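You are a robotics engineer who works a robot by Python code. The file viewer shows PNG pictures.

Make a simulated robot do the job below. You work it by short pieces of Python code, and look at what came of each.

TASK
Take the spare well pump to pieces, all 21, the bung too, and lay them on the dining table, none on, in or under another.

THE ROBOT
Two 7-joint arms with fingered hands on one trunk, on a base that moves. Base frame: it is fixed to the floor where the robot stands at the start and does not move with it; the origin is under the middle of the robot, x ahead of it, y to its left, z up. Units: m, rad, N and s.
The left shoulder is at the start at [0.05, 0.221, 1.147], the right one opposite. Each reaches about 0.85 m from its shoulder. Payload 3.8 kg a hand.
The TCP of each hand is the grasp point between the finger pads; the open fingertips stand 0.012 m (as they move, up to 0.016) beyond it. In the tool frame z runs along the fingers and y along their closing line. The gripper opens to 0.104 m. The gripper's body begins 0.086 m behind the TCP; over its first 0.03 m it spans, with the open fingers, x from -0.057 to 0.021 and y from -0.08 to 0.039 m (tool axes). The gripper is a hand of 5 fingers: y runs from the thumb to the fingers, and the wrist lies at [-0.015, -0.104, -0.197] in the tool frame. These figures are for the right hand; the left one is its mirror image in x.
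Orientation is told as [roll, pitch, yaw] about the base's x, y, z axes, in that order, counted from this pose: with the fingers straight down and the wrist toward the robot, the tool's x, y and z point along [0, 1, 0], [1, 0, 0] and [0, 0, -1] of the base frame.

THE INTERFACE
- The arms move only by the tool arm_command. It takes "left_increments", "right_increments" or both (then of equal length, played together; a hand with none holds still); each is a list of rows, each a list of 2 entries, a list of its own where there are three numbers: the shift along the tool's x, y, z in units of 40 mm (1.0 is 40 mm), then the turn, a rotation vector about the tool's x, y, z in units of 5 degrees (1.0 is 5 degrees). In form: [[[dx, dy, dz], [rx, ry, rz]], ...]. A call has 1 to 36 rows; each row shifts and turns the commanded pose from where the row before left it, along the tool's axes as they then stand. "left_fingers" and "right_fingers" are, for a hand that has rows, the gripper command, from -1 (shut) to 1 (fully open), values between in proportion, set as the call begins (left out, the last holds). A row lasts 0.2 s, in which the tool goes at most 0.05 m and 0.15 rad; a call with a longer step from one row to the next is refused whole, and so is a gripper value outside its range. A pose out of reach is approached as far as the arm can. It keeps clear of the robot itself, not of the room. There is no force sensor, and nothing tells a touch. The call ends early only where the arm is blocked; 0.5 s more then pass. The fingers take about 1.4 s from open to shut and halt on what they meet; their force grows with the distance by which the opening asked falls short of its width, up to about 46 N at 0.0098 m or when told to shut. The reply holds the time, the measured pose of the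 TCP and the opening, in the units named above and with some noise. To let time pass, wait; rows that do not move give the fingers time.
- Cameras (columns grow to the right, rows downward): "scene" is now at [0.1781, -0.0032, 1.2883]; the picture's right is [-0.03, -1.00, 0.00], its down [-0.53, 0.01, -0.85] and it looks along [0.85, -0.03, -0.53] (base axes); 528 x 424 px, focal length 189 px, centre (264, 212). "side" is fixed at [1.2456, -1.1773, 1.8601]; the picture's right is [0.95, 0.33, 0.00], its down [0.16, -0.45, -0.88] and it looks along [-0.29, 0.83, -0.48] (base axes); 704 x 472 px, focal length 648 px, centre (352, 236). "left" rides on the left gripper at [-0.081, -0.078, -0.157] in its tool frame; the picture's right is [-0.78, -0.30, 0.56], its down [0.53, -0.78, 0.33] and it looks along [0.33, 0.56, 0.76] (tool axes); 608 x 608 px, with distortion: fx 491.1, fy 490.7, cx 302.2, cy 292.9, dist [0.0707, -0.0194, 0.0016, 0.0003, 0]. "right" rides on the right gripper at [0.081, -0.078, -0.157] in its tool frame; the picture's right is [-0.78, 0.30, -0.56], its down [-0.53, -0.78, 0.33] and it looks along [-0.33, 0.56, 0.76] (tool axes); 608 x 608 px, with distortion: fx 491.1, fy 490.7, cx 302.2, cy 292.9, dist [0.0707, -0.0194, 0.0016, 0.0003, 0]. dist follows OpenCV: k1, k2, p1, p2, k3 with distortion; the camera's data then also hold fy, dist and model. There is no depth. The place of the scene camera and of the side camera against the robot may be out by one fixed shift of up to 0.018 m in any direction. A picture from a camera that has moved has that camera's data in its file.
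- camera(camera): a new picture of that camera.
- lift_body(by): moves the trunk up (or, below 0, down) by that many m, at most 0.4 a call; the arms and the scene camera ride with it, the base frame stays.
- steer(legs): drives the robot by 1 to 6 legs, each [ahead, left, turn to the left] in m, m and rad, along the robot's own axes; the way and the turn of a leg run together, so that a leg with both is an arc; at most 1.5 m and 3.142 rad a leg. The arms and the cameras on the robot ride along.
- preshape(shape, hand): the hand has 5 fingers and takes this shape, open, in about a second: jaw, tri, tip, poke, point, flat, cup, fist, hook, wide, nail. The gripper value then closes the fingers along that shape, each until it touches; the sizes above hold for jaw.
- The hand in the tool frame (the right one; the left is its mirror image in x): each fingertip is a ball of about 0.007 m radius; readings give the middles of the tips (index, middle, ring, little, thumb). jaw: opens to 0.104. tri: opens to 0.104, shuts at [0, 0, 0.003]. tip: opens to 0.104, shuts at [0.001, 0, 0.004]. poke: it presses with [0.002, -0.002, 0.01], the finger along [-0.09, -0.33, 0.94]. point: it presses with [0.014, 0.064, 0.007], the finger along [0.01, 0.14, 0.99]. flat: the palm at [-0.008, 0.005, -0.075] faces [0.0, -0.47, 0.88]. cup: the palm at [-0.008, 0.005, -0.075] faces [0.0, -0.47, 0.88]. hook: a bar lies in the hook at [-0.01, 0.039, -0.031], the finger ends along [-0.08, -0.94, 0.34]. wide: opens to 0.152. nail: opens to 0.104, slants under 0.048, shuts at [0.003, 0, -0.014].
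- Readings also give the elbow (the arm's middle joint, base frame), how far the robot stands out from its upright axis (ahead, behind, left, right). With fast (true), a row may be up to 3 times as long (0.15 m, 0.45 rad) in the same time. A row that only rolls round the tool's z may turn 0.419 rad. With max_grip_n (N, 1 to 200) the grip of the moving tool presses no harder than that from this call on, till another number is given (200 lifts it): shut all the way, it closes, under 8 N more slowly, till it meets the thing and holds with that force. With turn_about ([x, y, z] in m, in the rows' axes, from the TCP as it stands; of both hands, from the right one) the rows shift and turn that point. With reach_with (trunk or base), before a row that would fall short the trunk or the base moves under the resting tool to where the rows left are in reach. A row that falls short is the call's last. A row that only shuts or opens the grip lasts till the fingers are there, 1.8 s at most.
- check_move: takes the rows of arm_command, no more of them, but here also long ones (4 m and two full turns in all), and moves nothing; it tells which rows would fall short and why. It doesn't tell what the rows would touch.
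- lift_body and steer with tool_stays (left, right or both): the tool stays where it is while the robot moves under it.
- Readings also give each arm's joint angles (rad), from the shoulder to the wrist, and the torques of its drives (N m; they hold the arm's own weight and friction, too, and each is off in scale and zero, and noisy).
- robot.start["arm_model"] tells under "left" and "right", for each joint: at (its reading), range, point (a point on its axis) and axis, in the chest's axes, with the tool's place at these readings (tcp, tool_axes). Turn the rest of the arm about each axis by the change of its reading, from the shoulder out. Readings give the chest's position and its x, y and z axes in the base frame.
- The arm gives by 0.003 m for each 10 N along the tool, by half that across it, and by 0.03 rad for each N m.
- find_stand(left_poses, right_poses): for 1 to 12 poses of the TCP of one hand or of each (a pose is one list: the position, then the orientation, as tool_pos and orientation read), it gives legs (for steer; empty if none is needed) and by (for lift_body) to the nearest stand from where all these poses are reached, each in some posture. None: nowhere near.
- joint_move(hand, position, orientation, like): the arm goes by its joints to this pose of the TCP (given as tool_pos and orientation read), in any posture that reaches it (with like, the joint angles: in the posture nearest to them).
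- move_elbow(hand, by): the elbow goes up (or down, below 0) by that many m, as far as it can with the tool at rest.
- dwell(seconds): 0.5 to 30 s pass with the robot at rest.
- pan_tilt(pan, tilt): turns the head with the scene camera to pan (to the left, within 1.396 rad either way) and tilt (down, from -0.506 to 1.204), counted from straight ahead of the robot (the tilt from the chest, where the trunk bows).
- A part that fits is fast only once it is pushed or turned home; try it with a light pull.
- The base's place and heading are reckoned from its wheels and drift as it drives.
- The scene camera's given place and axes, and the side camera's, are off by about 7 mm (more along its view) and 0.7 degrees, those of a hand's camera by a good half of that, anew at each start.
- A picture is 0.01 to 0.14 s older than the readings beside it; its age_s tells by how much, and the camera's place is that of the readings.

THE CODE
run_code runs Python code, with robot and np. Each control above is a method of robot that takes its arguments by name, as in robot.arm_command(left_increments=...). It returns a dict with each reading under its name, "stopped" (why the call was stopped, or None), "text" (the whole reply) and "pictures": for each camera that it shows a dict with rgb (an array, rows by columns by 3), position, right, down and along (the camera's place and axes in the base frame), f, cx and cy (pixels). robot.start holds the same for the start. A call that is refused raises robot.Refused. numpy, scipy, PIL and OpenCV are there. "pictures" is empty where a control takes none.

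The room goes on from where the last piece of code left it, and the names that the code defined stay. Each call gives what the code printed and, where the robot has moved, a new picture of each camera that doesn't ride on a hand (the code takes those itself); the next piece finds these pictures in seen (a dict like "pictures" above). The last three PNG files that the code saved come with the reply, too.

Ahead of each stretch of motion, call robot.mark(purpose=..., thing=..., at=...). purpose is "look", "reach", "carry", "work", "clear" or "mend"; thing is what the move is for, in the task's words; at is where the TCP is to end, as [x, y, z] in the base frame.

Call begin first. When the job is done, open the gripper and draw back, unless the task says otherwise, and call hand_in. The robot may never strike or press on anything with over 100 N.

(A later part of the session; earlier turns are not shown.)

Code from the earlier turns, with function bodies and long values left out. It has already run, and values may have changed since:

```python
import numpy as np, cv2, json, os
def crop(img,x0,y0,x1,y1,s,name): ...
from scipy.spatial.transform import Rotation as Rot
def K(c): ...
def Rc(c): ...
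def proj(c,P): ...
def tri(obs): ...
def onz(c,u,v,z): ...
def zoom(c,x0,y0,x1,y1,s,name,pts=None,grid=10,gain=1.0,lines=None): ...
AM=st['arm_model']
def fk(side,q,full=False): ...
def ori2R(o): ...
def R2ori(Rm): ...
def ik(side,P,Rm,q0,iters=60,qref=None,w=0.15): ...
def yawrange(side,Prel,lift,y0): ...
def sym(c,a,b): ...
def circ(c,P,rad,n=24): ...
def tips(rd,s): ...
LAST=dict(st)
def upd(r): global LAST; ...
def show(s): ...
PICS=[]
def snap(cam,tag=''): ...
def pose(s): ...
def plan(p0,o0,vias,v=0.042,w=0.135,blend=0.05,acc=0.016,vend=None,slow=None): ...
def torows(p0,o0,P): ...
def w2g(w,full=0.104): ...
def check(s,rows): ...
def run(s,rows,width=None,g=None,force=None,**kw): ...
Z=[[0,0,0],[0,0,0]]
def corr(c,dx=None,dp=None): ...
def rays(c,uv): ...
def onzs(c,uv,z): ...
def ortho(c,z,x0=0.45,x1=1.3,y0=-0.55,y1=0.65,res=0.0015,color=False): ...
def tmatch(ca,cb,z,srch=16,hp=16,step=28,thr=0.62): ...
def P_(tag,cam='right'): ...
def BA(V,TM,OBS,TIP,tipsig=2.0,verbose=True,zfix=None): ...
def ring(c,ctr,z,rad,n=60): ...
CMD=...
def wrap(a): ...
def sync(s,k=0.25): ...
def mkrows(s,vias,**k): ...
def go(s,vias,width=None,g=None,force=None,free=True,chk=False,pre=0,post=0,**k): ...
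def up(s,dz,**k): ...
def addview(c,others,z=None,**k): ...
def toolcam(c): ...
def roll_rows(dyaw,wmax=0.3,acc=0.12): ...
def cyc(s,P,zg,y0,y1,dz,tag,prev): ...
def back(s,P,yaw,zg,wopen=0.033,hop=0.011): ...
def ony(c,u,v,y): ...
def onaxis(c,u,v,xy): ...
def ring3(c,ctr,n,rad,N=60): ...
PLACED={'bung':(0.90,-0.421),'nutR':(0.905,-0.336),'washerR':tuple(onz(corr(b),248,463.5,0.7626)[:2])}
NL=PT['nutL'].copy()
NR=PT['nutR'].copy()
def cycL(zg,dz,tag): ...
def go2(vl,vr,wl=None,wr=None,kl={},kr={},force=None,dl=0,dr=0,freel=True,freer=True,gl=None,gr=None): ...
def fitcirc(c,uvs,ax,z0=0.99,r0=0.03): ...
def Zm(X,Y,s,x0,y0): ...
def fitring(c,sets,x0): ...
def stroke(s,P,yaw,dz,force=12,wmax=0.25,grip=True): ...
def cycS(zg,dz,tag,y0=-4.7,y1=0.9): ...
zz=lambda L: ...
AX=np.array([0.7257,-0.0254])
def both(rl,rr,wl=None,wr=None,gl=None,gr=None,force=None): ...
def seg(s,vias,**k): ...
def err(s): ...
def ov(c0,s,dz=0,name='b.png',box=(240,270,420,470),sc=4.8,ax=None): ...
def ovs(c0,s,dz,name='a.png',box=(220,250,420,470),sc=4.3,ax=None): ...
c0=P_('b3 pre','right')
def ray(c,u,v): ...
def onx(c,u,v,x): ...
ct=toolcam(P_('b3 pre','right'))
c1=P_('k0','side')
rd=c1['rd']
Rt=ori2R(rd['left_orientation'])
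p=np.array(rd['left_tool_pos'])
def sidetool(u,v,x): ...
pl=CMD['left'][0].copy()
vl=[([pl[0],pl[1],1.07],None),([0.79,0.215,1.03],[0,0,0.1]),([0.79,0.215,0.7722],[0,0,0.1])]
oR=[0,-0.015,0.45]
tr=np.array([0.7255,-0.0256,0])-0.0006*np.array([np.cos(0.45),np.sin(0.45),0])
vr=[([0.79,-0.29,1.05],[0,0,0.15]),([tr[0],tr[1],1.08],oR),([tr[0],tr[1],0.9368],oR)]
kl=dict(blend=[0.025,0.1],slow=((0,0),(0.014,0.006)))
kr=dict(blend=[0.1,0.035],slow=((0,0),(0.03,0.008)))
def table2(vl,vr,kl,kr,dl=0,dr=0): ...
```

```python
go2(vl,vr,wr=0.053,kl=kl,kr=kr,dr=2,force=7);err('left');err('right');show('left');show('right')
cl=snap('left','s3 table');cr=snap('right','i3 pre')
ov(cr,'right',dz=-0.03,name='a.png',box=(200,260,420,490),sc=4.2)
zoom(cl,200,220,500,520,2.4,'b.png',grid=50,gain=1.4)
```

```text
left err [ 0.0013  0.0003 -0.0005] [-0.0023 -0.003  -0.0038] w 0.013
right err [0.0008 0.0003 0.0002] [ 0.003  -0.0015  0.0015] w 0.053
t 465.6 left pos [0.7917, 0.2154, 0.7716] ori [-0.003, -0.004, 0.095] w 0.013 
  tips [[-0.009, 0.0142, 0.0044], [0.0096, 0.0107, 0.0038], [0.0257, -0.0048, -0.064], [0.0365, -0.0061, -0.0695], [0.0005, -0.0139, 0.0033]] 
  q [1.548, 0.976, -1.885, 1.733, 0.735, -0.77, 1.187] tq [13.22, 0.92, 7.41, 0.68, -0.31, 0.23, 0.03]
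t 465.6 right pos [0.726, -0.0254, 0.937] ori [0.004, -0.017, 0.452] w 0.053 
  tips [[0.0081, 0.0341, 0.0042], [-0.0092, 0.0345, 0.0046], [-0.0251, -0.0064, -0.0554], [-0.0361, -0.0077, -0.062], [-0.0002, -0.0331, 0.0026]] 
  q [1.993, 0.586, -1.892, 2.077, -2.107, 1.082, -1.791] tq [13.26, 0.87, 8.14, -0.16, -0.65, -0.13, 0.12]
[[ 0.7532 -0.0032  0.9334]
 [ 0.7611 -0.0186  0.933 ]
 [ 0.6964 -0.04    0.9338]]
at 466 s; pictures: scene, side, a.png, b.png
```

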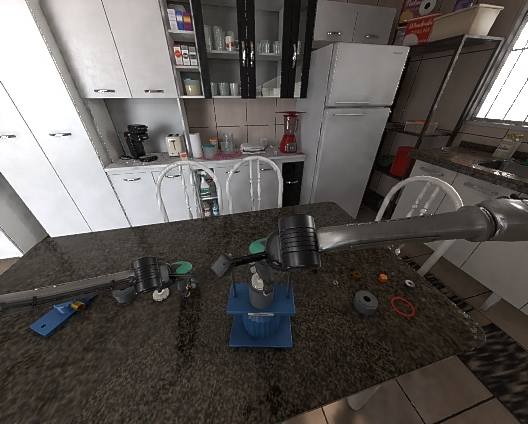

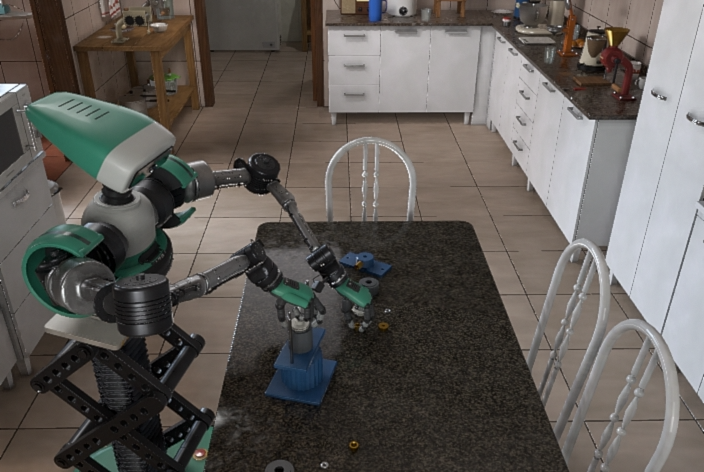

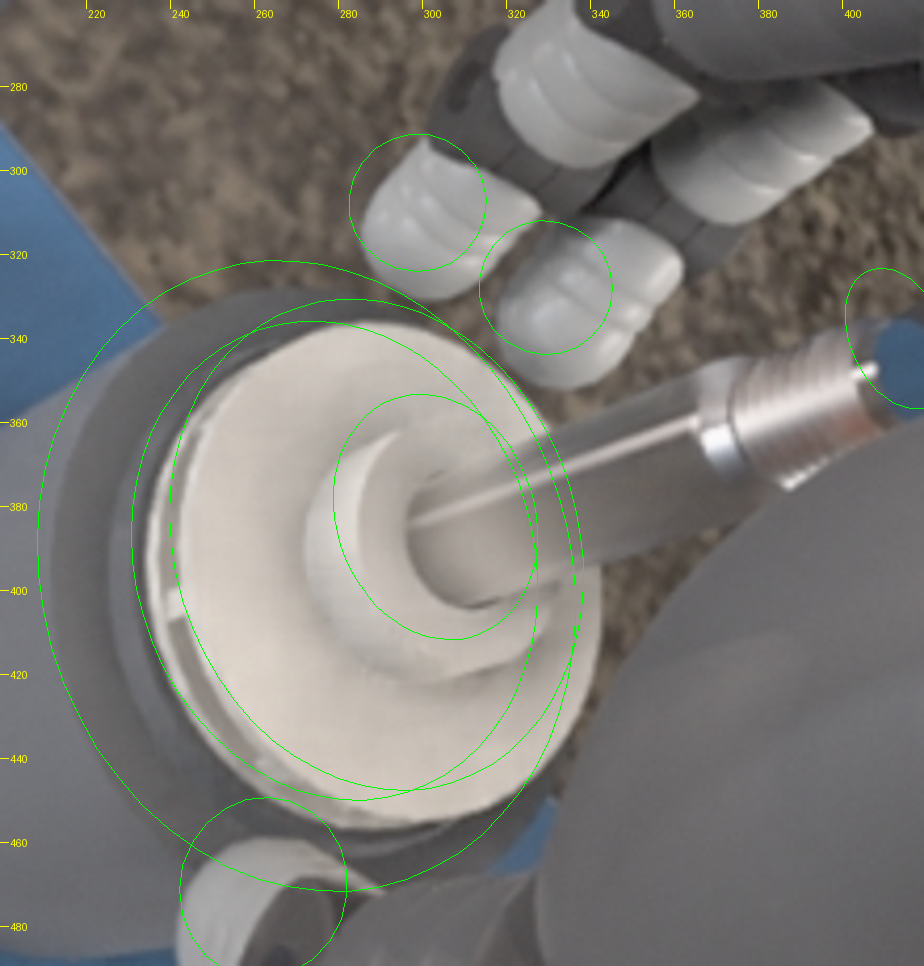

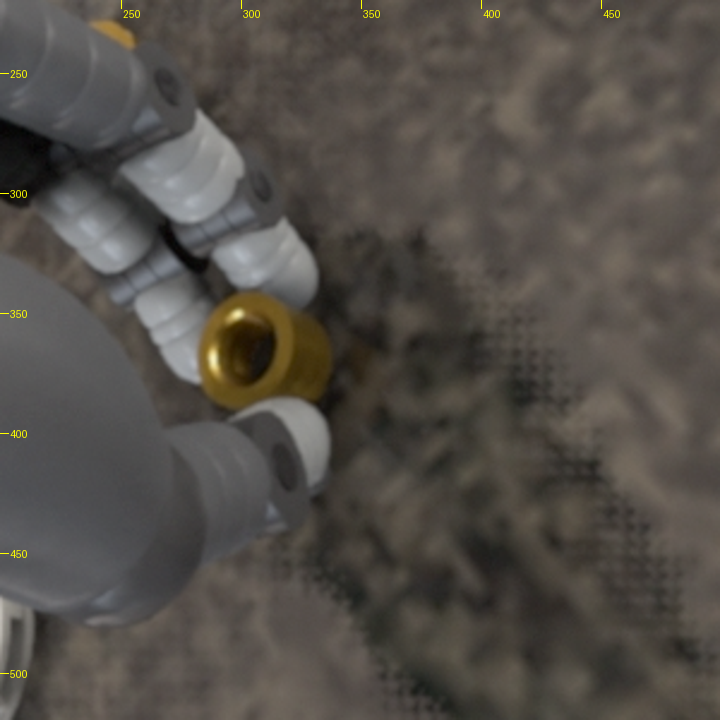

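```python
robot.mark(purpose='reach',thing='third impeller; the left hand lets the spacer go',at=[0.725,-0.0259,0.9368])
rl=[Z]*3+seg('left',[(CMD['left'][0]+[0,0,0.04],None)],slow=((0.01,0.008),(0,0)))
both(rl,[Z],wl=0.036,gr=-1,force=8);err('left');err('right');show('right')
PLACED['spacer3']=(0.7915,0.2155)
assert 0.035<LAST['right_gripper_width']<0.046
robot.mark(purpose='carry',thing='third impeller',at=[0.80,-0.22,0.7715])
s='right';up(s,0.03,v=0.01,slow=((0.01,0.006),(0,0)),free=False);err(s);show(s)
cr=snap('right','i3 up');cl=snap('left','s3 left')
zoom(cr,150,230,450,530,2.8,'a.png',grid=50,gain=1.2)
zoom(cl,200,220,500,520,2.0,'b.png',grid=50,gain=1.4)
```

```text
left err [ 0.0014  0.0011 -0.0004] [-0.0023 -0.005  -0.0038] w 0.0357
right err [0.0008 0.0002 0.0003] [ 0.003  -0.0015  0.0015] w 0.0382
t 468.5 right pos [0.726, -0.0255, 0.9371] ori [0.004, -0.017, 0.452] w 0.0382 
  tips [[0.0084, 0.0255, 0.0042], [-0.0092, 0.0248, 0.0043], [-0.0256, -0.0055, -0.0646], [-0.037, -0.0056, -0.0711], [0.0001, -0.027, 0.0025]] 
  q [1.995, 0.588, -1.89, 2.077, -2.103, 1.084, -1.791] tq [13.71, 0.54, 8.04, -0.36, -0.62, -0.18, 0.08]
right err [ 0.0003 -0.0017  0.001 ] [ 0.003  -0.0015  0.0015] w 0.0384
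t 469.8 right pos [0.7255, -0.0274, 0.9678] ori [0.004, -0.017, 0.452] w 0.0384 
  tips [[0.0084, 0.0255, 0.0042], [-0.0092, 0.0248, 0.0043], [-0.0256, -0.0055, -0.0646], [-0.037, -0.0056, -0.0711], [0.0001, -0.027, 0.0025]] 
  q [2.042, 0.6, -1.845, 2.079, -2.019, 1.114, -1.838] tq [13.36, 0.02, 8.23, -1.26, -0.5, -0.21, 0.06]
at 470 s; pictures: scene, side, a.png, b.png
```

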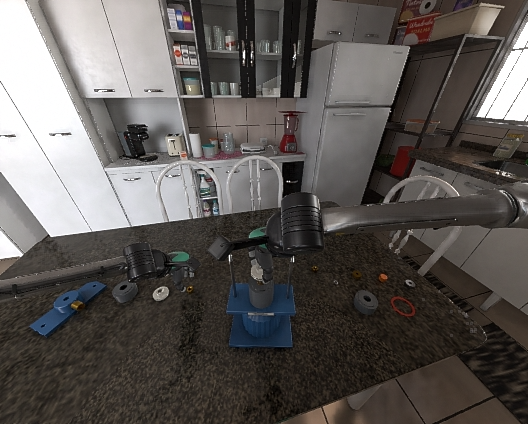

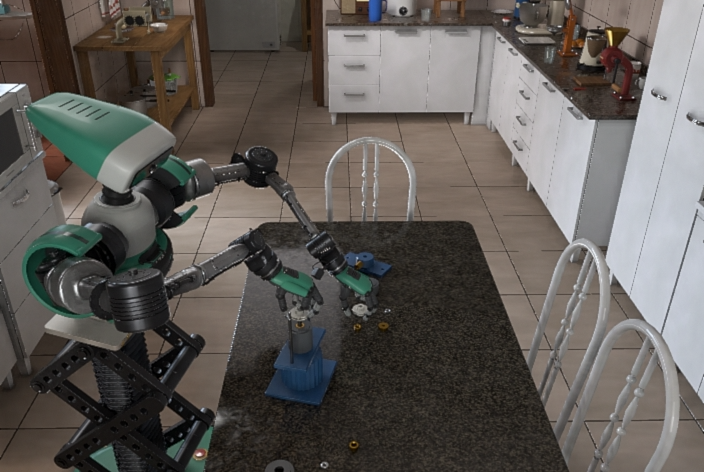

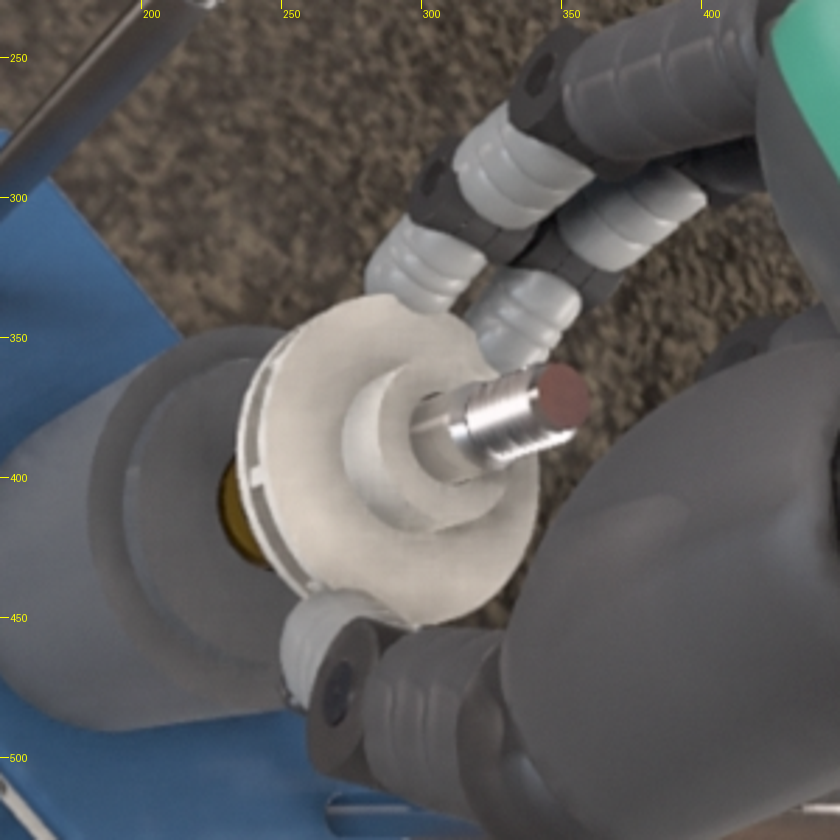

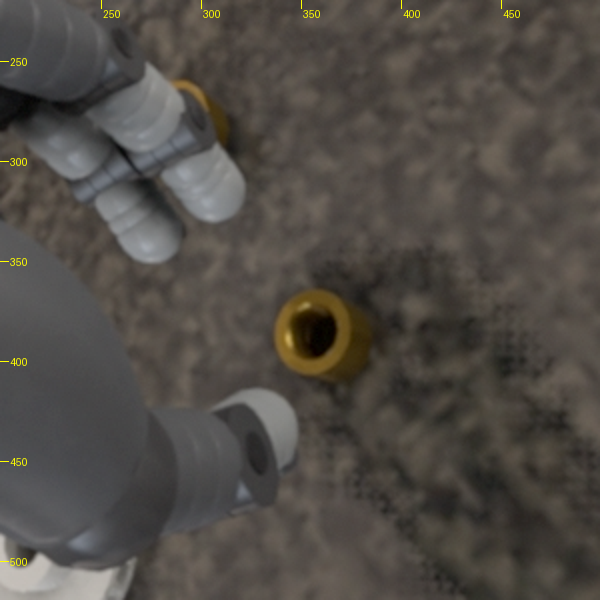

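```python
def handcaps(side,yt,shape='tri'):
    t=(yt-0.02)/0.026;L=lambda a,b:np.array(a)+(np.array(b)-np.array(a))*t
    xi=0.009 if shape=='tri' else 0.001
    C=[]
    def chain(nm,pts,rs):
        for i in range(len(pts)-1): C.append((nm+str(i),np.array(pts[i],float),np.array(pts[i+1],float),rs[i]))
    chain('idx',[(0.011,0.024,-0.079),L((0.007+xi/3,0.035,-0.032),(0.007+xi/3,0.046,-0.040)),L((0.003+xi*2/3,0.028,-0.013),(0.003+xi*2/3,0.0456,-0.017)),(xi,yt,0.004)],[0.0105,0.009,0.008])
    if shape=='tri': chain('mid',[(-0.009,0.030,-0.079),L((-0.009,0.046,-0.034),(-0.009,0.055,-0.04)),L((-0.009,0.034,-0.01),(-0.009,0.052,-0.015)),(-0.009,yt,0.004)],[0.0105,0.009,0.008])
    else: chain('mid',[(-0.009,0.030,-0.079),(-0.009,0.02,-0.033),(-0.009,-0.008,-0.034),(-0.009,-0.004,-0.05)],[0.0105,0.009,0.008])
    chain('ring',[(-0.029,0.026,-0.081),(-0.028,0.015,-0.036),(-0.026,-0.012,-0.042),(-0.025,-0.007,-0.06)],[0.0105,0.009,0.008])
    chain('lit',[(-0.047,0.02,-0.085),(-0.043,0.014,-0.043),(-0.039,-0.012,-0.048),(-0.037,-0.008,-0.065)],[0.0105,0.009,0.008])
    chain('th',[(0,-0.035,-0.095),L((0,-0.037,-0.046),(0,-0.0506,-0.055)),L((0,-0.031,-0.016),(0,-0.05,-0.0196)),(0,-yt,0.003)],[0.014,0.0095,0.009])
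    for x in(0.009,-0.01,-0.028,-0.044): chain('palm',[(x,0.024,-0.085),(x*0.8-0.003,-0.045,-0.122)],[0.0145])
    chain('wr',[(-0.015,-0.055,-0.142),(-0.015,-0.104,-0.197)],[0.037])
    chain('cam',[(0.083,-0.083,-0.162),(0.086,-0.088,-0.17)],[0.022]);chain('brk',[(0.083,-0.085,-0.168),(0.0,-0.085,-0.17)],[0.008])
    if side=='left':
        m=np.array([-1,1,1]);C=[(n,a*m,b*m,r) for n,a,b,r in C]
    return C
def spheres(side,yt,shape):
    P=[];Rr=[];N=[]
    for n,a,b,r in handcaps(side,yt,shape):
        k=max(2,int(np.linalg.norm(b-a)/0.004))
        for t in np.linspace(0,1,k):P.append(a+(b-a)*t);Rr.append(r);N.append(n)
    return np.array(P),np.array(Rr),N
def dcyl(W,xy,r,z0,z1):
    dr=np.hypot(W[:,0]-xy[0],W[:,1]-xy[1])-r;dz=np.maximum(W[:,2]-z1,z0-W[:,2])
    return np.where((dr<0)&(dz<0),np.maximum(dr,dz),np.hypot(np.maximum(dr,0),np.maximum(dz,0)))
def dbox(W,c,h,yaw):
    Q=(W-c)@Rot.from_euler('z',yaw).as_matrix();q=np.abs(Q)-h
    return np.linalg.norm(np.maximum(q,0),axis=1)+np.minimum(q.max(1),0)
def clear(side,p,o,yt,shape,S=None,extra=()):
    P,Rr,N=S or spheres(side,yt,shape);W=np.asarray(p)+P@ori2R(o).T;out={}
    obs={'shaft':dcyl(W,AX,0.006,0.86,1.0005),'NL':dcyl(W,NL,0.0045,0.86,1.014),'NR':dcyl(W,NR,0.0045,0.86,1.014),'flange':dbox(W,np.array([AX[0],AX[1],0.862]),np.array([0.038,0.082,0.004]),0.077),'table':W[:,2]-0.7603}
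    for nm,xy,r,z0,z1 in extra: obs[nm]=dcyl(W,xy,r,z0,z1)
    for k,d in obs.items():
        d=d-Rr
        if k=='shaft': d=np.where([n in('idx2','th2') or(n=='mid2' and shape=='tri') for n in N],1,d)
        i=d.argmin();out[k]=(round(float(d[i]),4),N[i])
    return out
# overlay the model on pictures to verify
def ovhand(c,rd,side,yt,shape,off=(0,0)):
    P,Rr,N=spheres(side,yt,shape);W=np.array(rd[side+'_tool_pos'])+P@ori2R(rd[side+'_orientation']).T
    return [np.array(circ(c,w,r))+off for w,r,n in list(zip(W,Rr,N))[::2] if n[:2] not in('ca','br','wr') or c.get('f',0)>600]
c1=P_('k0','side');zoom(c1,220,200,340,340,7,'a.png',grid=10,gain=1.4,lines=ovhand(c1,c1['rd'],'left',0.02,'tri',(-4.3,0.3)))
c0=P_('b3 pre','right');zoom(c0,150,150,608,608,2,'b.png',grid=50,gain=1.5,lines=ovhand(corr(c0),c0['rd'],'right',0.0465,'tri'))
for nm,z,yt,shape in[('bowl2',0.915,0.044,'tri'),('bowl1',0.885,0.044,'tri'),('spacer1',0.895,0.022,'tip'),('imp1',0.8762,0.034,'tip')]:
    S=spheres('right',yt,shape);print(nm)
    for phi in(25,30,35,40,45):
        print(phi,' '.join('%5.0f'%(1000*min(v[0] for k,v in clear('right',[AX[0],AX[1],z],[np.radians(phi),0,0.077+np.radians(ps)],yt,shape,S).items() if k in('shaft','NL','NR'))) for ps in range(-100,101,10)))
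print('   ',' '.join('%5d'%ps for ps in range(-100,101,10)))
```

```text
bowl2
25     1     5     1    -7    -6    -2    -0   -10   -17   -17   -17   -16   -13   -15    -7    -5    -6    -6     1     6     1
30     2     6     1    -6    -8    -5    -4    -8   -14   -15   -13   -15   -17   -12   -10    -8    -9    -5     3     6     1
35     2     6     2    -5   -10    -8    -8   -10   -14   -15   -17   -16   -15   -16   -14   -11   -10    -3     3     7     2
40     2     7     2    -4   -12   -10   -11   -12   -17   -17   -14   -16   -15   -15   -17   -13   -10    -0     3     7     2
45     2     7     2    -4   -12   -12   -12   -13   -14   -13   -16   -15    -8   -13   -18   -15    -8    -0     3     8     2
bowl1
25     1     5     1    -7    -6    -2    -0   -10   -17   -17   -17   -16   -13   -17   -16   -11    -6    -6     1     6     1
30     2     6     1    -6    -8    -5    -4    -8   -14   -15   -13   -15   -17   -15   -13    -8    -9    -5     3     6     1
35     2     6     2    -5   -10    -8    -8   -10   -14   -15   -17   -16   -15   -16   -14   -11   -10    -3     3     7     2
40     2     7     2    -4   -12   -10   -11   -12   -17   -17   -14   -16   -15   -15   -17   -13   -10    -0     3     7     2
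45     2     7     2    -4   -12   -12   -12   -13   -14   -13   -16   -15    -8   -13   -18   -15    -8    -0     3     8     2
spacer1
25     7     7     7     7     7     6     0   -10   -17   -17   -17   -16   -13   -17   -16   -11    -0     6     7     7     7
30    10    10    10    10    10     6    -2    -8   -14   -15   -13   -15   -17   -15   -13    -3     2     6    10    10    10
35    12    12    12    12    12     8    -3   -10   -14   -15   -17   -16   -15   -16   -11    -4     2     6    12    12    12
40    14    14    14    12    12     8    -1   -12   -17   -17   -14   -16   -15   -16   -12    -4     1     7    14    14    14
45    15    15    15    12    11     8    -1   -11   -14   -13   -16   -15    -8   -16   -12    -5     1     8    15    15    15
imp1
25     4     7     7     7     7     6     0   -10   -17   -17   -17   -16   -13   -17   -16   -11    -2    -0     5     7     7
30     6    10     9     9    10     6    -2    -8   -14   -15   -13   -15   -17   -15   -13    -6    -3    -0     7    10     9
35     8    12     9     8     9     8    -3   -10   -14   -15   -17   -16   -15   -16   -12    -8    -5     1     9    12     9
40     9    13    10     7     7     7    -1   -12   -17   -17   -14   -16   -15   -16   -14    -9    -5     2    10    14    10
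45    10    14    11     6     6     5    -1   -11   -14   -13   -16   -15    -8   -14   -15   -10    -5     4    10    14    11
     -100   -90   -80   -70   -60   -50   -40   -30   -20   -10     0    10    20    30    40    50    60    70    80    90   100
at 470 s; pictures: a.png, b.png
```

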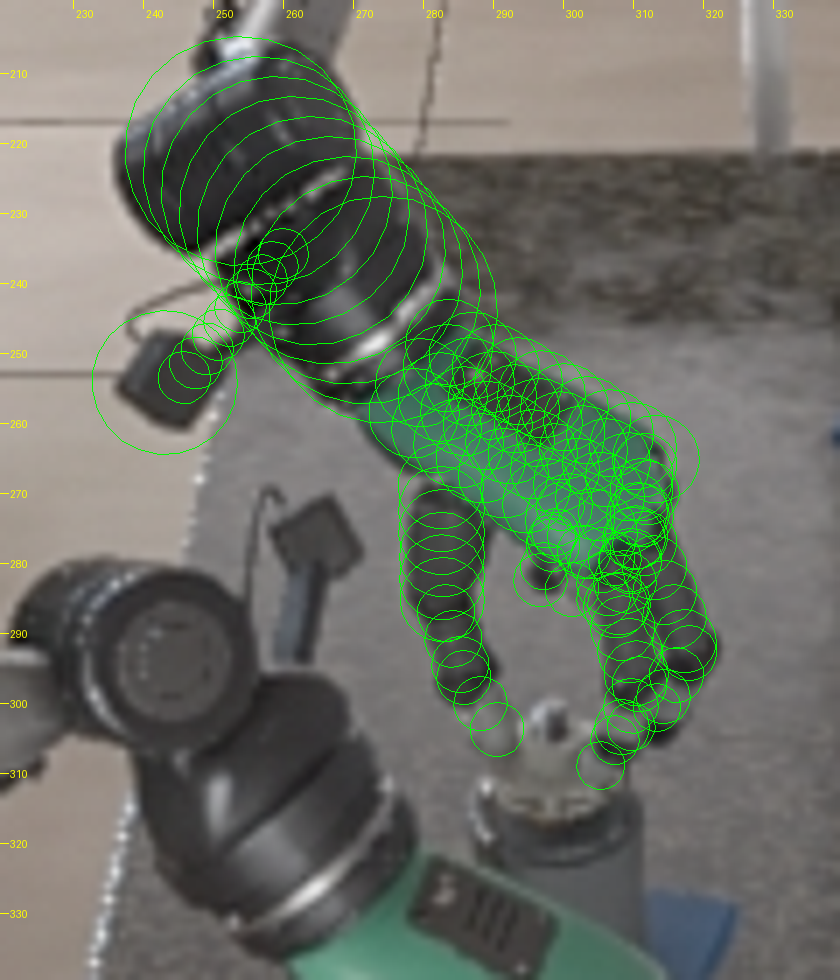

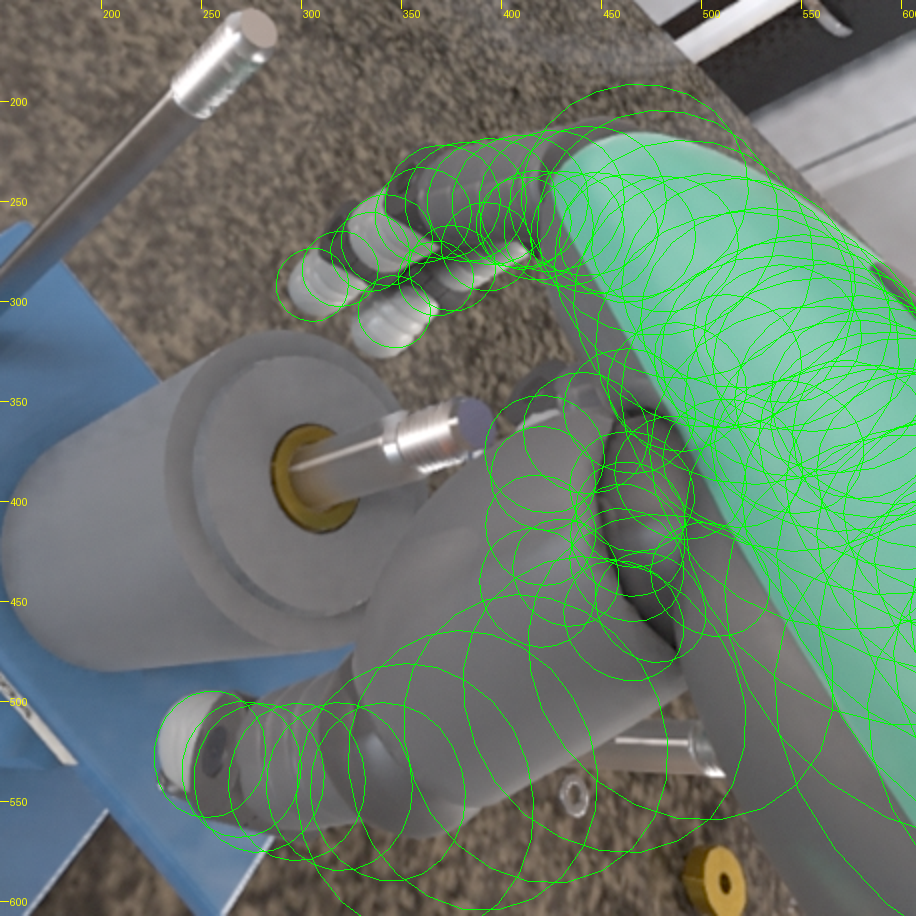

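```python
AM=LAST['arm_model'] if 'AM' not in globals() else AM
def tochest(p,o):
    Cx=np.array(LAST['chest axes']).T;return Cx.T@(np.asarray(p)-np.array(LAST['chest position'])),Cx.T@ori2R(o)
def margin(side,q):
    rg=np.array(AM[side]['range']);return np.minimum(q-rg[:,0],rg[:,1]-q)
for s in('left','right'):
    P,Rm=tochest(LAST[s+'_tool_pos'],LAST[s+'_orientation']);p,Rt=fk(s,np.array(LAST[s+'_joint angles']));print(s,P-p)
def oo(side,phi,ps): return [np.radians(phi),0,0.077+np.radians(ps)] if side=='right' else [-np.radians(phi),0,0.077-np.radians(ps)]
def track(side,path,q0):
    q=np.array(q0);E=0
    for p,o in path:
        P,Rm=tochest(p,o);q,e=ik(side,P,Rm,q,iters=25);E=max(E,e)
    return q,E
for s in('left','right'):
    q0=np.array(LAST[s+'_joint angles']);p0,o0=CMD[s]
    for ps in(-90,-80,-70,-60,60,70,80,90):
        for phi in(30,40):
            o=np.array(oo(s,phi,ps));p1=np.array([AX[0],AX[1],1.06])
            path=[(p0+(p1-p0)*t,o0+(o-o0)*t) for t in np.linspace(0.1,1,8)]
            q1,e1=track(s,path,q0);q2,e2=track(s,[([AX[0],AX[1],z],o) for z in(1.0,0.94,0.876)],q1)
            print(s,ps,phi,'hi e%.3f'%e1,q1.round(2),'m%.2f'%margin(s,q1).min(),'lo e%.3f'%e2,q2.round(2),'m%.2f'%margin(s,q2).min())
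```

```text
left [-0.0003  0.002  -0.0024]
right [ 0.0003 -0.0006 -0.0011]
left -90 30 hi e0.063 [ 2.48  0.02 -2.03  1.74  1.77 -1.72  2.97] m0.03 lo e0.102 [ 2.53 -0.37 -2.53  1.74  2.05 -1.04  2.97] m0.03
left -90 40 hi e0.135 [ 2.13  0.13 -1.75  1.86  1.34 -1.98  2.97] m0.03 lo e0.202 [ 1.19  0.13 -1.5   1.79  0.3  -1.98  2.97] m0.03
left -80 30 hi e0.031 [ 2.22  0.19 -1.79  1.86  1.44 -1.9   2.97] m0.03 lo e0.068 [ 1.46  0.21 -1.67  1.83  0.71 -1.98  2.97] m0.03
left -80 40 hi e0.089 [ 2.03  0.23 -1.66  1.97  1.15 -1.98  2.97] m0.03 lo e0.121 [ 1.27  0.23 -1.59  1.9   0.35 -1.98  2.97] m0.03
left -70 30 hi e0.000 [ 2.17  0.28 -1.73  1.96  1.32 -1.87  2.93] m0.08 lo e0.007 [ 1.46  0.29 -1.68  1.93  0.63 -1.98  2.91] m0.03
left -70 40 hi e0.020 [ 1.98  0.33 -1.62  2.08  1.04 -1.98  2.97] m0.03 lo e0.037 [ 1.19  0.33 -1.54  2.    0.2  -1.98  2.81] m0.03
left -60 30 hi e0.000 [ 2.06  0.39 -1.63  2.05  1.16 -1.86  2.75] m0.15 lo e0.000 [ 1.44  0.38 -1.66  2.02  0.53 -1.89  2.75] m0.12
left -60 40 hi e0.000 [ 1.82  0.43 -1.49  2.17  0.86 -1.97  2.79] m0.03 lo e0.000 [ 1.02  0.42 -1.4   2.09  0.02 -1.91  2.55] m0.10
left 60 30 hi e0.000 [ 1.5   0.61 -1.07  1.57  1.94 -1.35  0.02] m0.66 lo e0.000 [ 1.13  0.6  -1.09  1.54  1.74 -1.17 -0.22] m0.84
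left 60 40 hi e0.000 [ 1.42  0.57 -1.    1.47  2.02 -1.41  0.02] m0.60 lo e0.000 [ 1.07  0.53 -0.99  1.39  1.83 -1.28 -0.26] m0.73
left 70 30 hi e0.000 [ 1.52  0.52 -1.07  1.44  2.   -1.47 -0.16] m0.54 lo e0.000 [ 1.18  0.52 -1.1   1.4   1.82 -1.3  -0.4 ] m0.71
left 70 40 hi e0.000 [ 1.46  0.47 -1.02  1.31  2.07 -1.55 -0.15] m0.46 lo e0.000 [ 1.15  0.44 -1.04  1.23  1.9  -1.42 -0.43] m0.59
left 80 30 hi e0.000 [ 1.55  0.43 -1.09  1.29  2.06 -1.59 -0.33] m0.42 lo e0.000 [ 1.24  0.43 -1.15  1.26  1.88 -1.42 -0.58] m0.59
left 80 40 hi e0.000 [ 1.52  0.37 -1.06  1.15  2.13 -1.68 -0.31] m0.33 lo e0.000 [ 1.24  0.34 -1.12  1.05  1.96 -1.55 -0.59] m0.46
left 90 30 hi e0.000 [ 1.6   0.34 -1.14  1.15  2.11 -1.71 -0.5 ] m0.30 lo e0.000 [ 1.31  0.34 -1.21  1.11  1.94 -1.53 -0.75] m0.47
left 90 40 hi e0.000 [ 1.59  0.26 -1.12  0.97  2.17 -1.82 -0.47] m0.19 lo e0.000 [ 1.32  0.22 -1.2   0.86  2.01 -1.67 -0.77] m0.33
right -90 30 hi e0.000 [ 2.42 -0.02 -1.99  1.66 -1.36  1.8   0.06] m0.20 lo e0.000 [ 1.99 -0.1  -2.13  1.63 -1.67  1.7   0.3 ] m0.30
right -90 40 hi e0.000 [ 2.44 -0.04 -2.    1.75 -1.46  1.79  0.24] m0.21 lo e0.000 [ 1.98 -0.15 -2.17  1.68 -1.77  1.73  0.49] m0.25
right -80 30 hi e0.000 [ 2.42  0.07 -1.96  1.78 -1.48  1.75 -0.02] m0.26 lo e0.000 [ 2.01 -0.04 -2.14  1.75 -1.79  1.65  0.23] m0.36
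right -80 40 hi e0.000 [ 2.43  0.06 -1.97  1.89 -1.59  1.74  0.16] m0.27 lo e0.000 [ 2.01 -0.08 -2.19  1.81 -1.9   1.67  0.43] m0.32
right -70 30 hi e0.000 [ 2.4   0.16 -1.92  1.89 -1.6   1.7  -0.13] m0.31 lo e0.000 [ 2.03  0.03 -2.14  1.86 -1.92  1.59  0.15] m0.42
right -70 40 hi e0.000 [ 2.4   0.17 -1.94  2.01 -1.74  1.69  0.07] m0.31 lo e0.000 [ 2.03 -0.01 -2.2   1.93 -2.05  1.61  0.36] m0.36
right -60 30 hi e0.000 [ 2.36  0.26 -1.88  1.99 -1.73  1.66 -0.25] m0.35 lo e0.000 [ 2.02  0.11 -2.15  1.96 -2.07  1.54  0.05] m0.42
right -60 40 hi e0.000 [ 2.35  0.29 -1.9   2.11 -1.89  1.65 -0.06] m0.36 lo e0.000 [ 2.03  0.09 -2.21  2.03 -2.22  1.55  0.27] m0.35
right 60 30 hi e0.011 [ 1.42  0.59 -0.96  1.62 -1.33  1.36 -2.97] m0.03 lo e0.093 [ 1.02  0.56 -0.94  1.58 -1.56  1.2  -2.97] m0.03
right 60 40 hi e0.010 [ 1.31  0.53 -0.84  1.54 -1.28  1.43 -2.97] m0.03 lo e0.109 [ 0.9   0.44 -0.74  1.45 -1.55  1.36 -2.97] m0.03
right 70 30 hi e0.063 [ 1.29  0.38 -0.72  1.49 -1.45  1.63 -2.97] m0.03 lo e0.159 [ 1.01  0.43 -0.85  1.44 -1.56  1.39 -2.97] m0.03
right 70 40 hi e0.055 [ 1.24  0.31 -0.63  1.38 -1.42  1.7  -2.97] m0.03 lo e0.167 [ 0.96  0.32 -0.71  1.27 -1.54  1.53 -2.97] m0.03
right 80 30 hi e0.118 [ 1.29  0.25 -0.63  1.34 -1.5   1.8  -2.97] m0.03 lo e0.220 [ 1.06  0.32 -0.82  1.27 -1.55  1.54 -2.97] m0.03
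right 80 40 hi e0.107 [ 1.27  0.17 -0.55  1.21 -1.48  1.88 -2.97] m0.03 lo e0.226 [ 1.05  0.21 -0.73  1.07 -1.54  1.66 -2.97] m0.03
right 90 30 hi e0.175 [ 1.35  0.15 -0.63  1.18 -1.5   1.91 -2.97] m0.03 lo e0.282 [ 1.13  0.21 -0.83  1.08 -1.55  1.66 -2.97] m0.03
right 90 40 hi e0.168 [ 1.35  0.08 -0.57  1.01 -1.47  1.98 -2.97] m0.03 lo e0.295 [ 1.17  0.1  -0.78  0.81 -1.54  1.77 -2.97] m0.03
at 470 s; pictures: none, as the robot has not moved
```

```python
robot.mark(purpose='reach',thing='second bowl',at=[AX[0],AX[1],0.921])
upd(robot.preshape(shape='tip',hand='left'));show('left');err('left');err('right')
cl=snap('left','tip open');cd=snap('side','tip open');cs=snap('scene','tip open')
zoom(cl,0,100,500,608,1.8,'a.png',grid=50,gain=1.5)
p=proj(cd,[LAST['left_tool_pos']])[0];u,v=int(p[0]),int(p[1])
zoom(cd,u-60,v-80,u+50,v+30,8,'b.png',grid=10,gain=1.4)
zoom(cd,u-60,v-80,u+50,v+30,8,'c.png',grid=10,gain=1.4,lines=ovhand(cd,cd['rd'],'left',0.058,'tip',(-4.3,0.3)))
```

```text
t 470.7 left pos [0.7916, 0.2163, 0.8114] ori [-0.003, -0.004, 0.095] w 0.091 
  tips [[-0.003, 0.0586, 0.0027], [0.0102, -0.0043, -0.0424], [0.0255, -0.0078, -0.0556], [0.0358, -0.0075, -0.0619], [0.0007, -0.0577, 0.0021]] 
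  q [1.646, 1.016, -1.888, 1.801, 0.822, -0.826, 1.131] tq [13.39, -0.02, 8.37, 0.63, -0.44, 0.31, 0.1]
left err [ 0.0012  0.0012 -0.0007] [-0.0023 -0.003  -0.0038] w 0.091
right err [ 0.0002 -0.0015  0.0007] [ 0.003  -0.0015  0.0015] w 0.0384
at 473 s; pictures: scene, side, a.png, b.png, c.png
```

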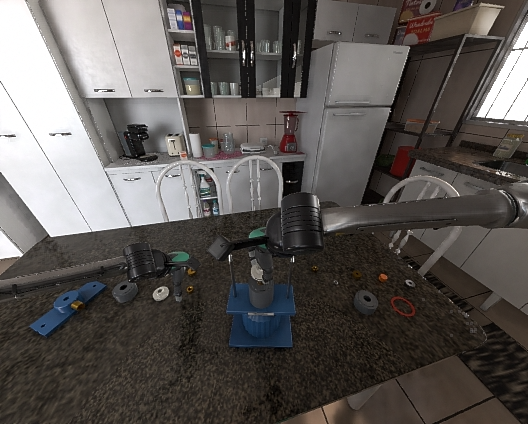

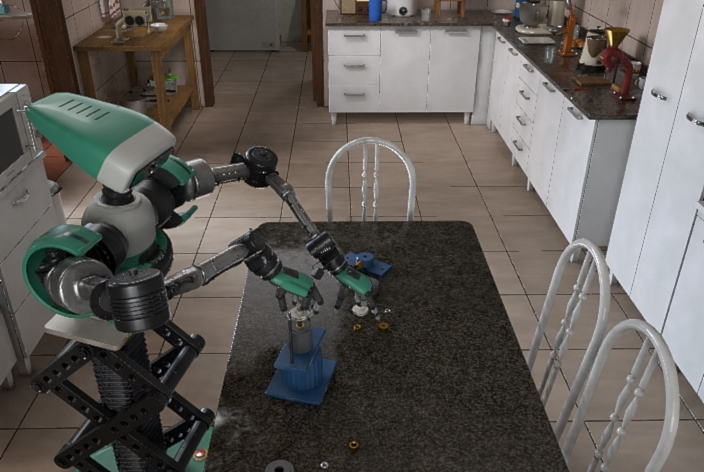

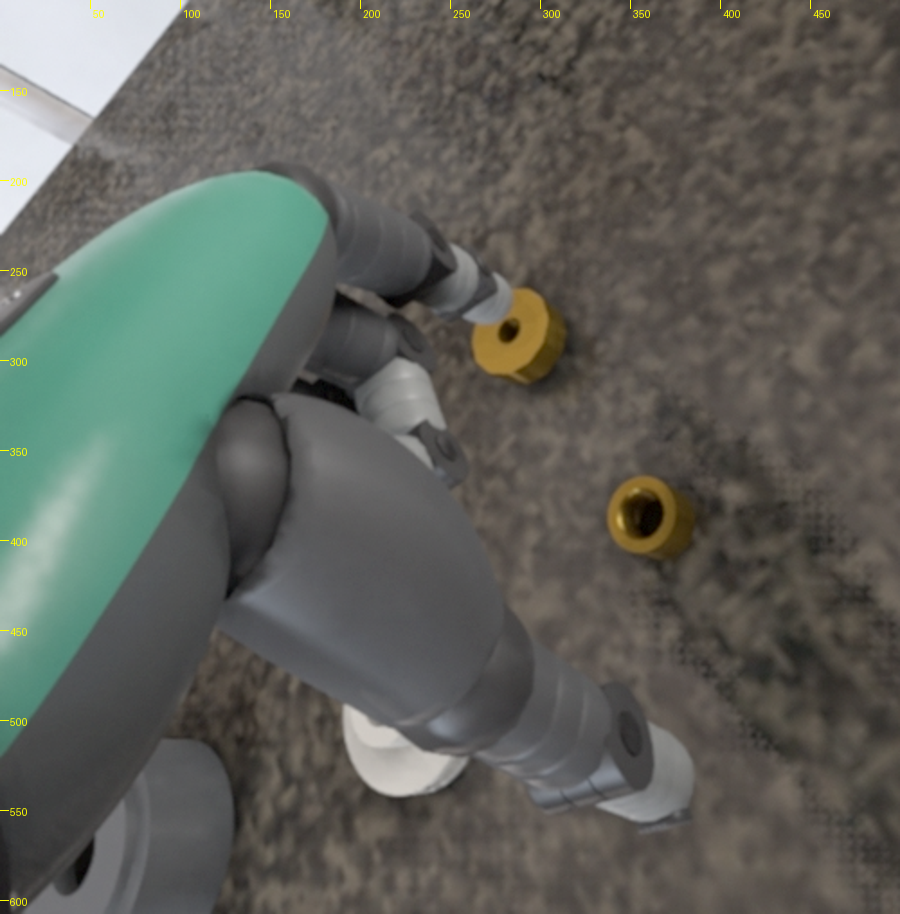

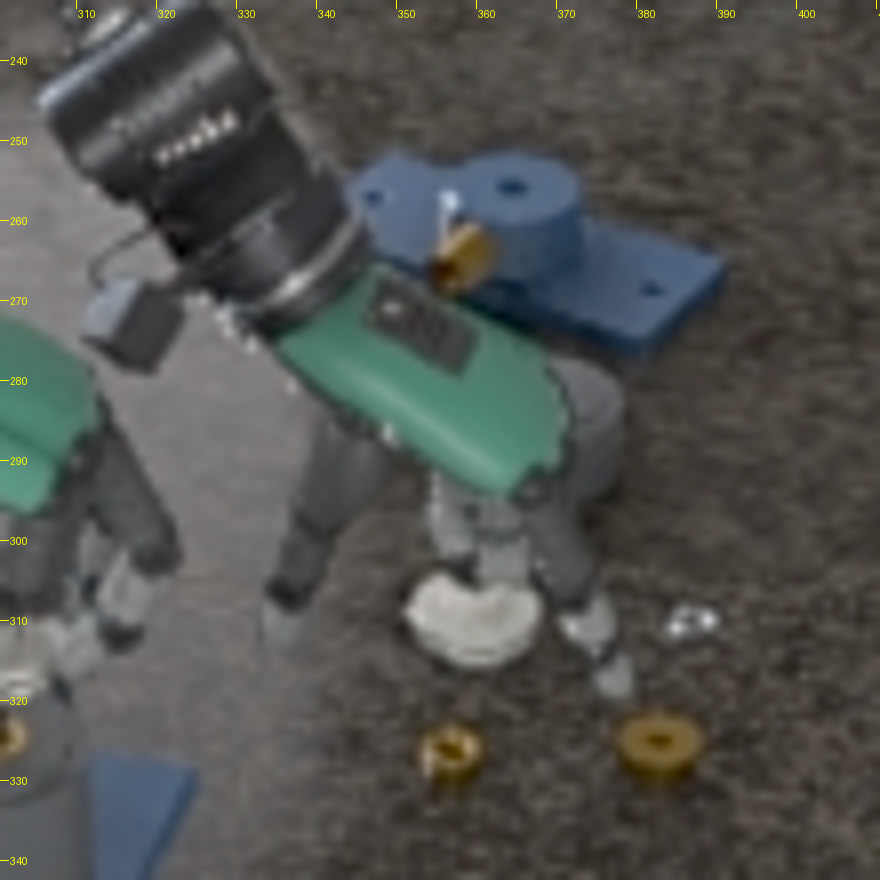

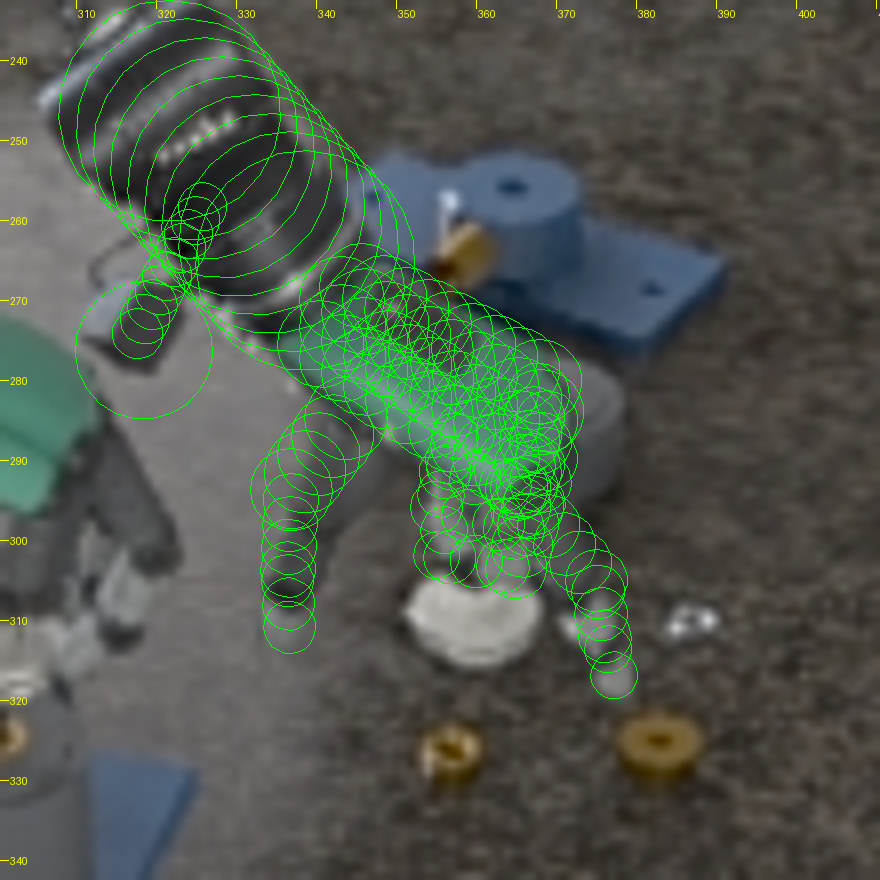

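```python
ct=toolcam(cl)
for nm,(u,v),x in [('midDIP',(447,447),0.003),('midPIP',(410,338),0.002),('thIP',(630,733),-0.007),('thMCP',(470,680),-0.004),('idxPIP',(437,240),-0.015),('idxDIP',(487,277),-0.011)]:
    print(nm,onx(ct,u/1.8,100+v/1.8,x))
_old=handcaps
def handcaps(side,yt,shape='tri'):
    C=_old('right',yt,shape);t=(yt-0.02)/0.038;L=lambda a,b:np.array(a)+(np.array(b)-np.array(a))*t
    A=np.array;mcp=L((0.004,-0.035,-0.046),(0.004,-0.044,-0.05));ip=L((0.001,-0.030,-0.016),(0.001,-0.057,-0.018))
    C=[c for c in C if not c[0].startswith('th') and not(shape=='tip' and c[0].startswith('mid'))]
    C+=[('th0',A([0.004,-0.029,-0.092]),mcp,0.0155),('th1',mcp,ip,0.01),('th2',ip,A([0,-yt,0.003]),0.009)]
    if shape=='tip':
        pip=A([-0.01,0.021,-0.036]);dip=A([-0.01,0.001,-0.025]);C+=[('mid0',A([-0.009,0.03,-0.079]),pip,0.0105),('mid1',pip,dip,0.009),('mid2',dip,A([-0.01,-0.0045,-0.044]),0.008)]
    if side=='left':
        m=np.array([-1,1,1]);C=[(n,a*m,b*m,r) for n,a,b,r in C]
    return C
zoom(cl,0,100,500,608,1.8,'a.png',grid=50,gain=1.5,lines=ovhand(corr(cl),cl['rd'],'left',0.058,'tip'))
```

```text
midDIP [ 0.003   0.0052 -0.029 ]
midPIP [ 0.002   0.0312 -0.0328]
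thIP [-0.007  -0.0543 -0.0134]
thMCP [-0.004  -0.0458 -0.051 ]
idxPIP [-0.015   0.0432 -0.039 ]
idxDIP [-0.011   0.0492 -0.0139]
at 473 s; pictures: a.png
```

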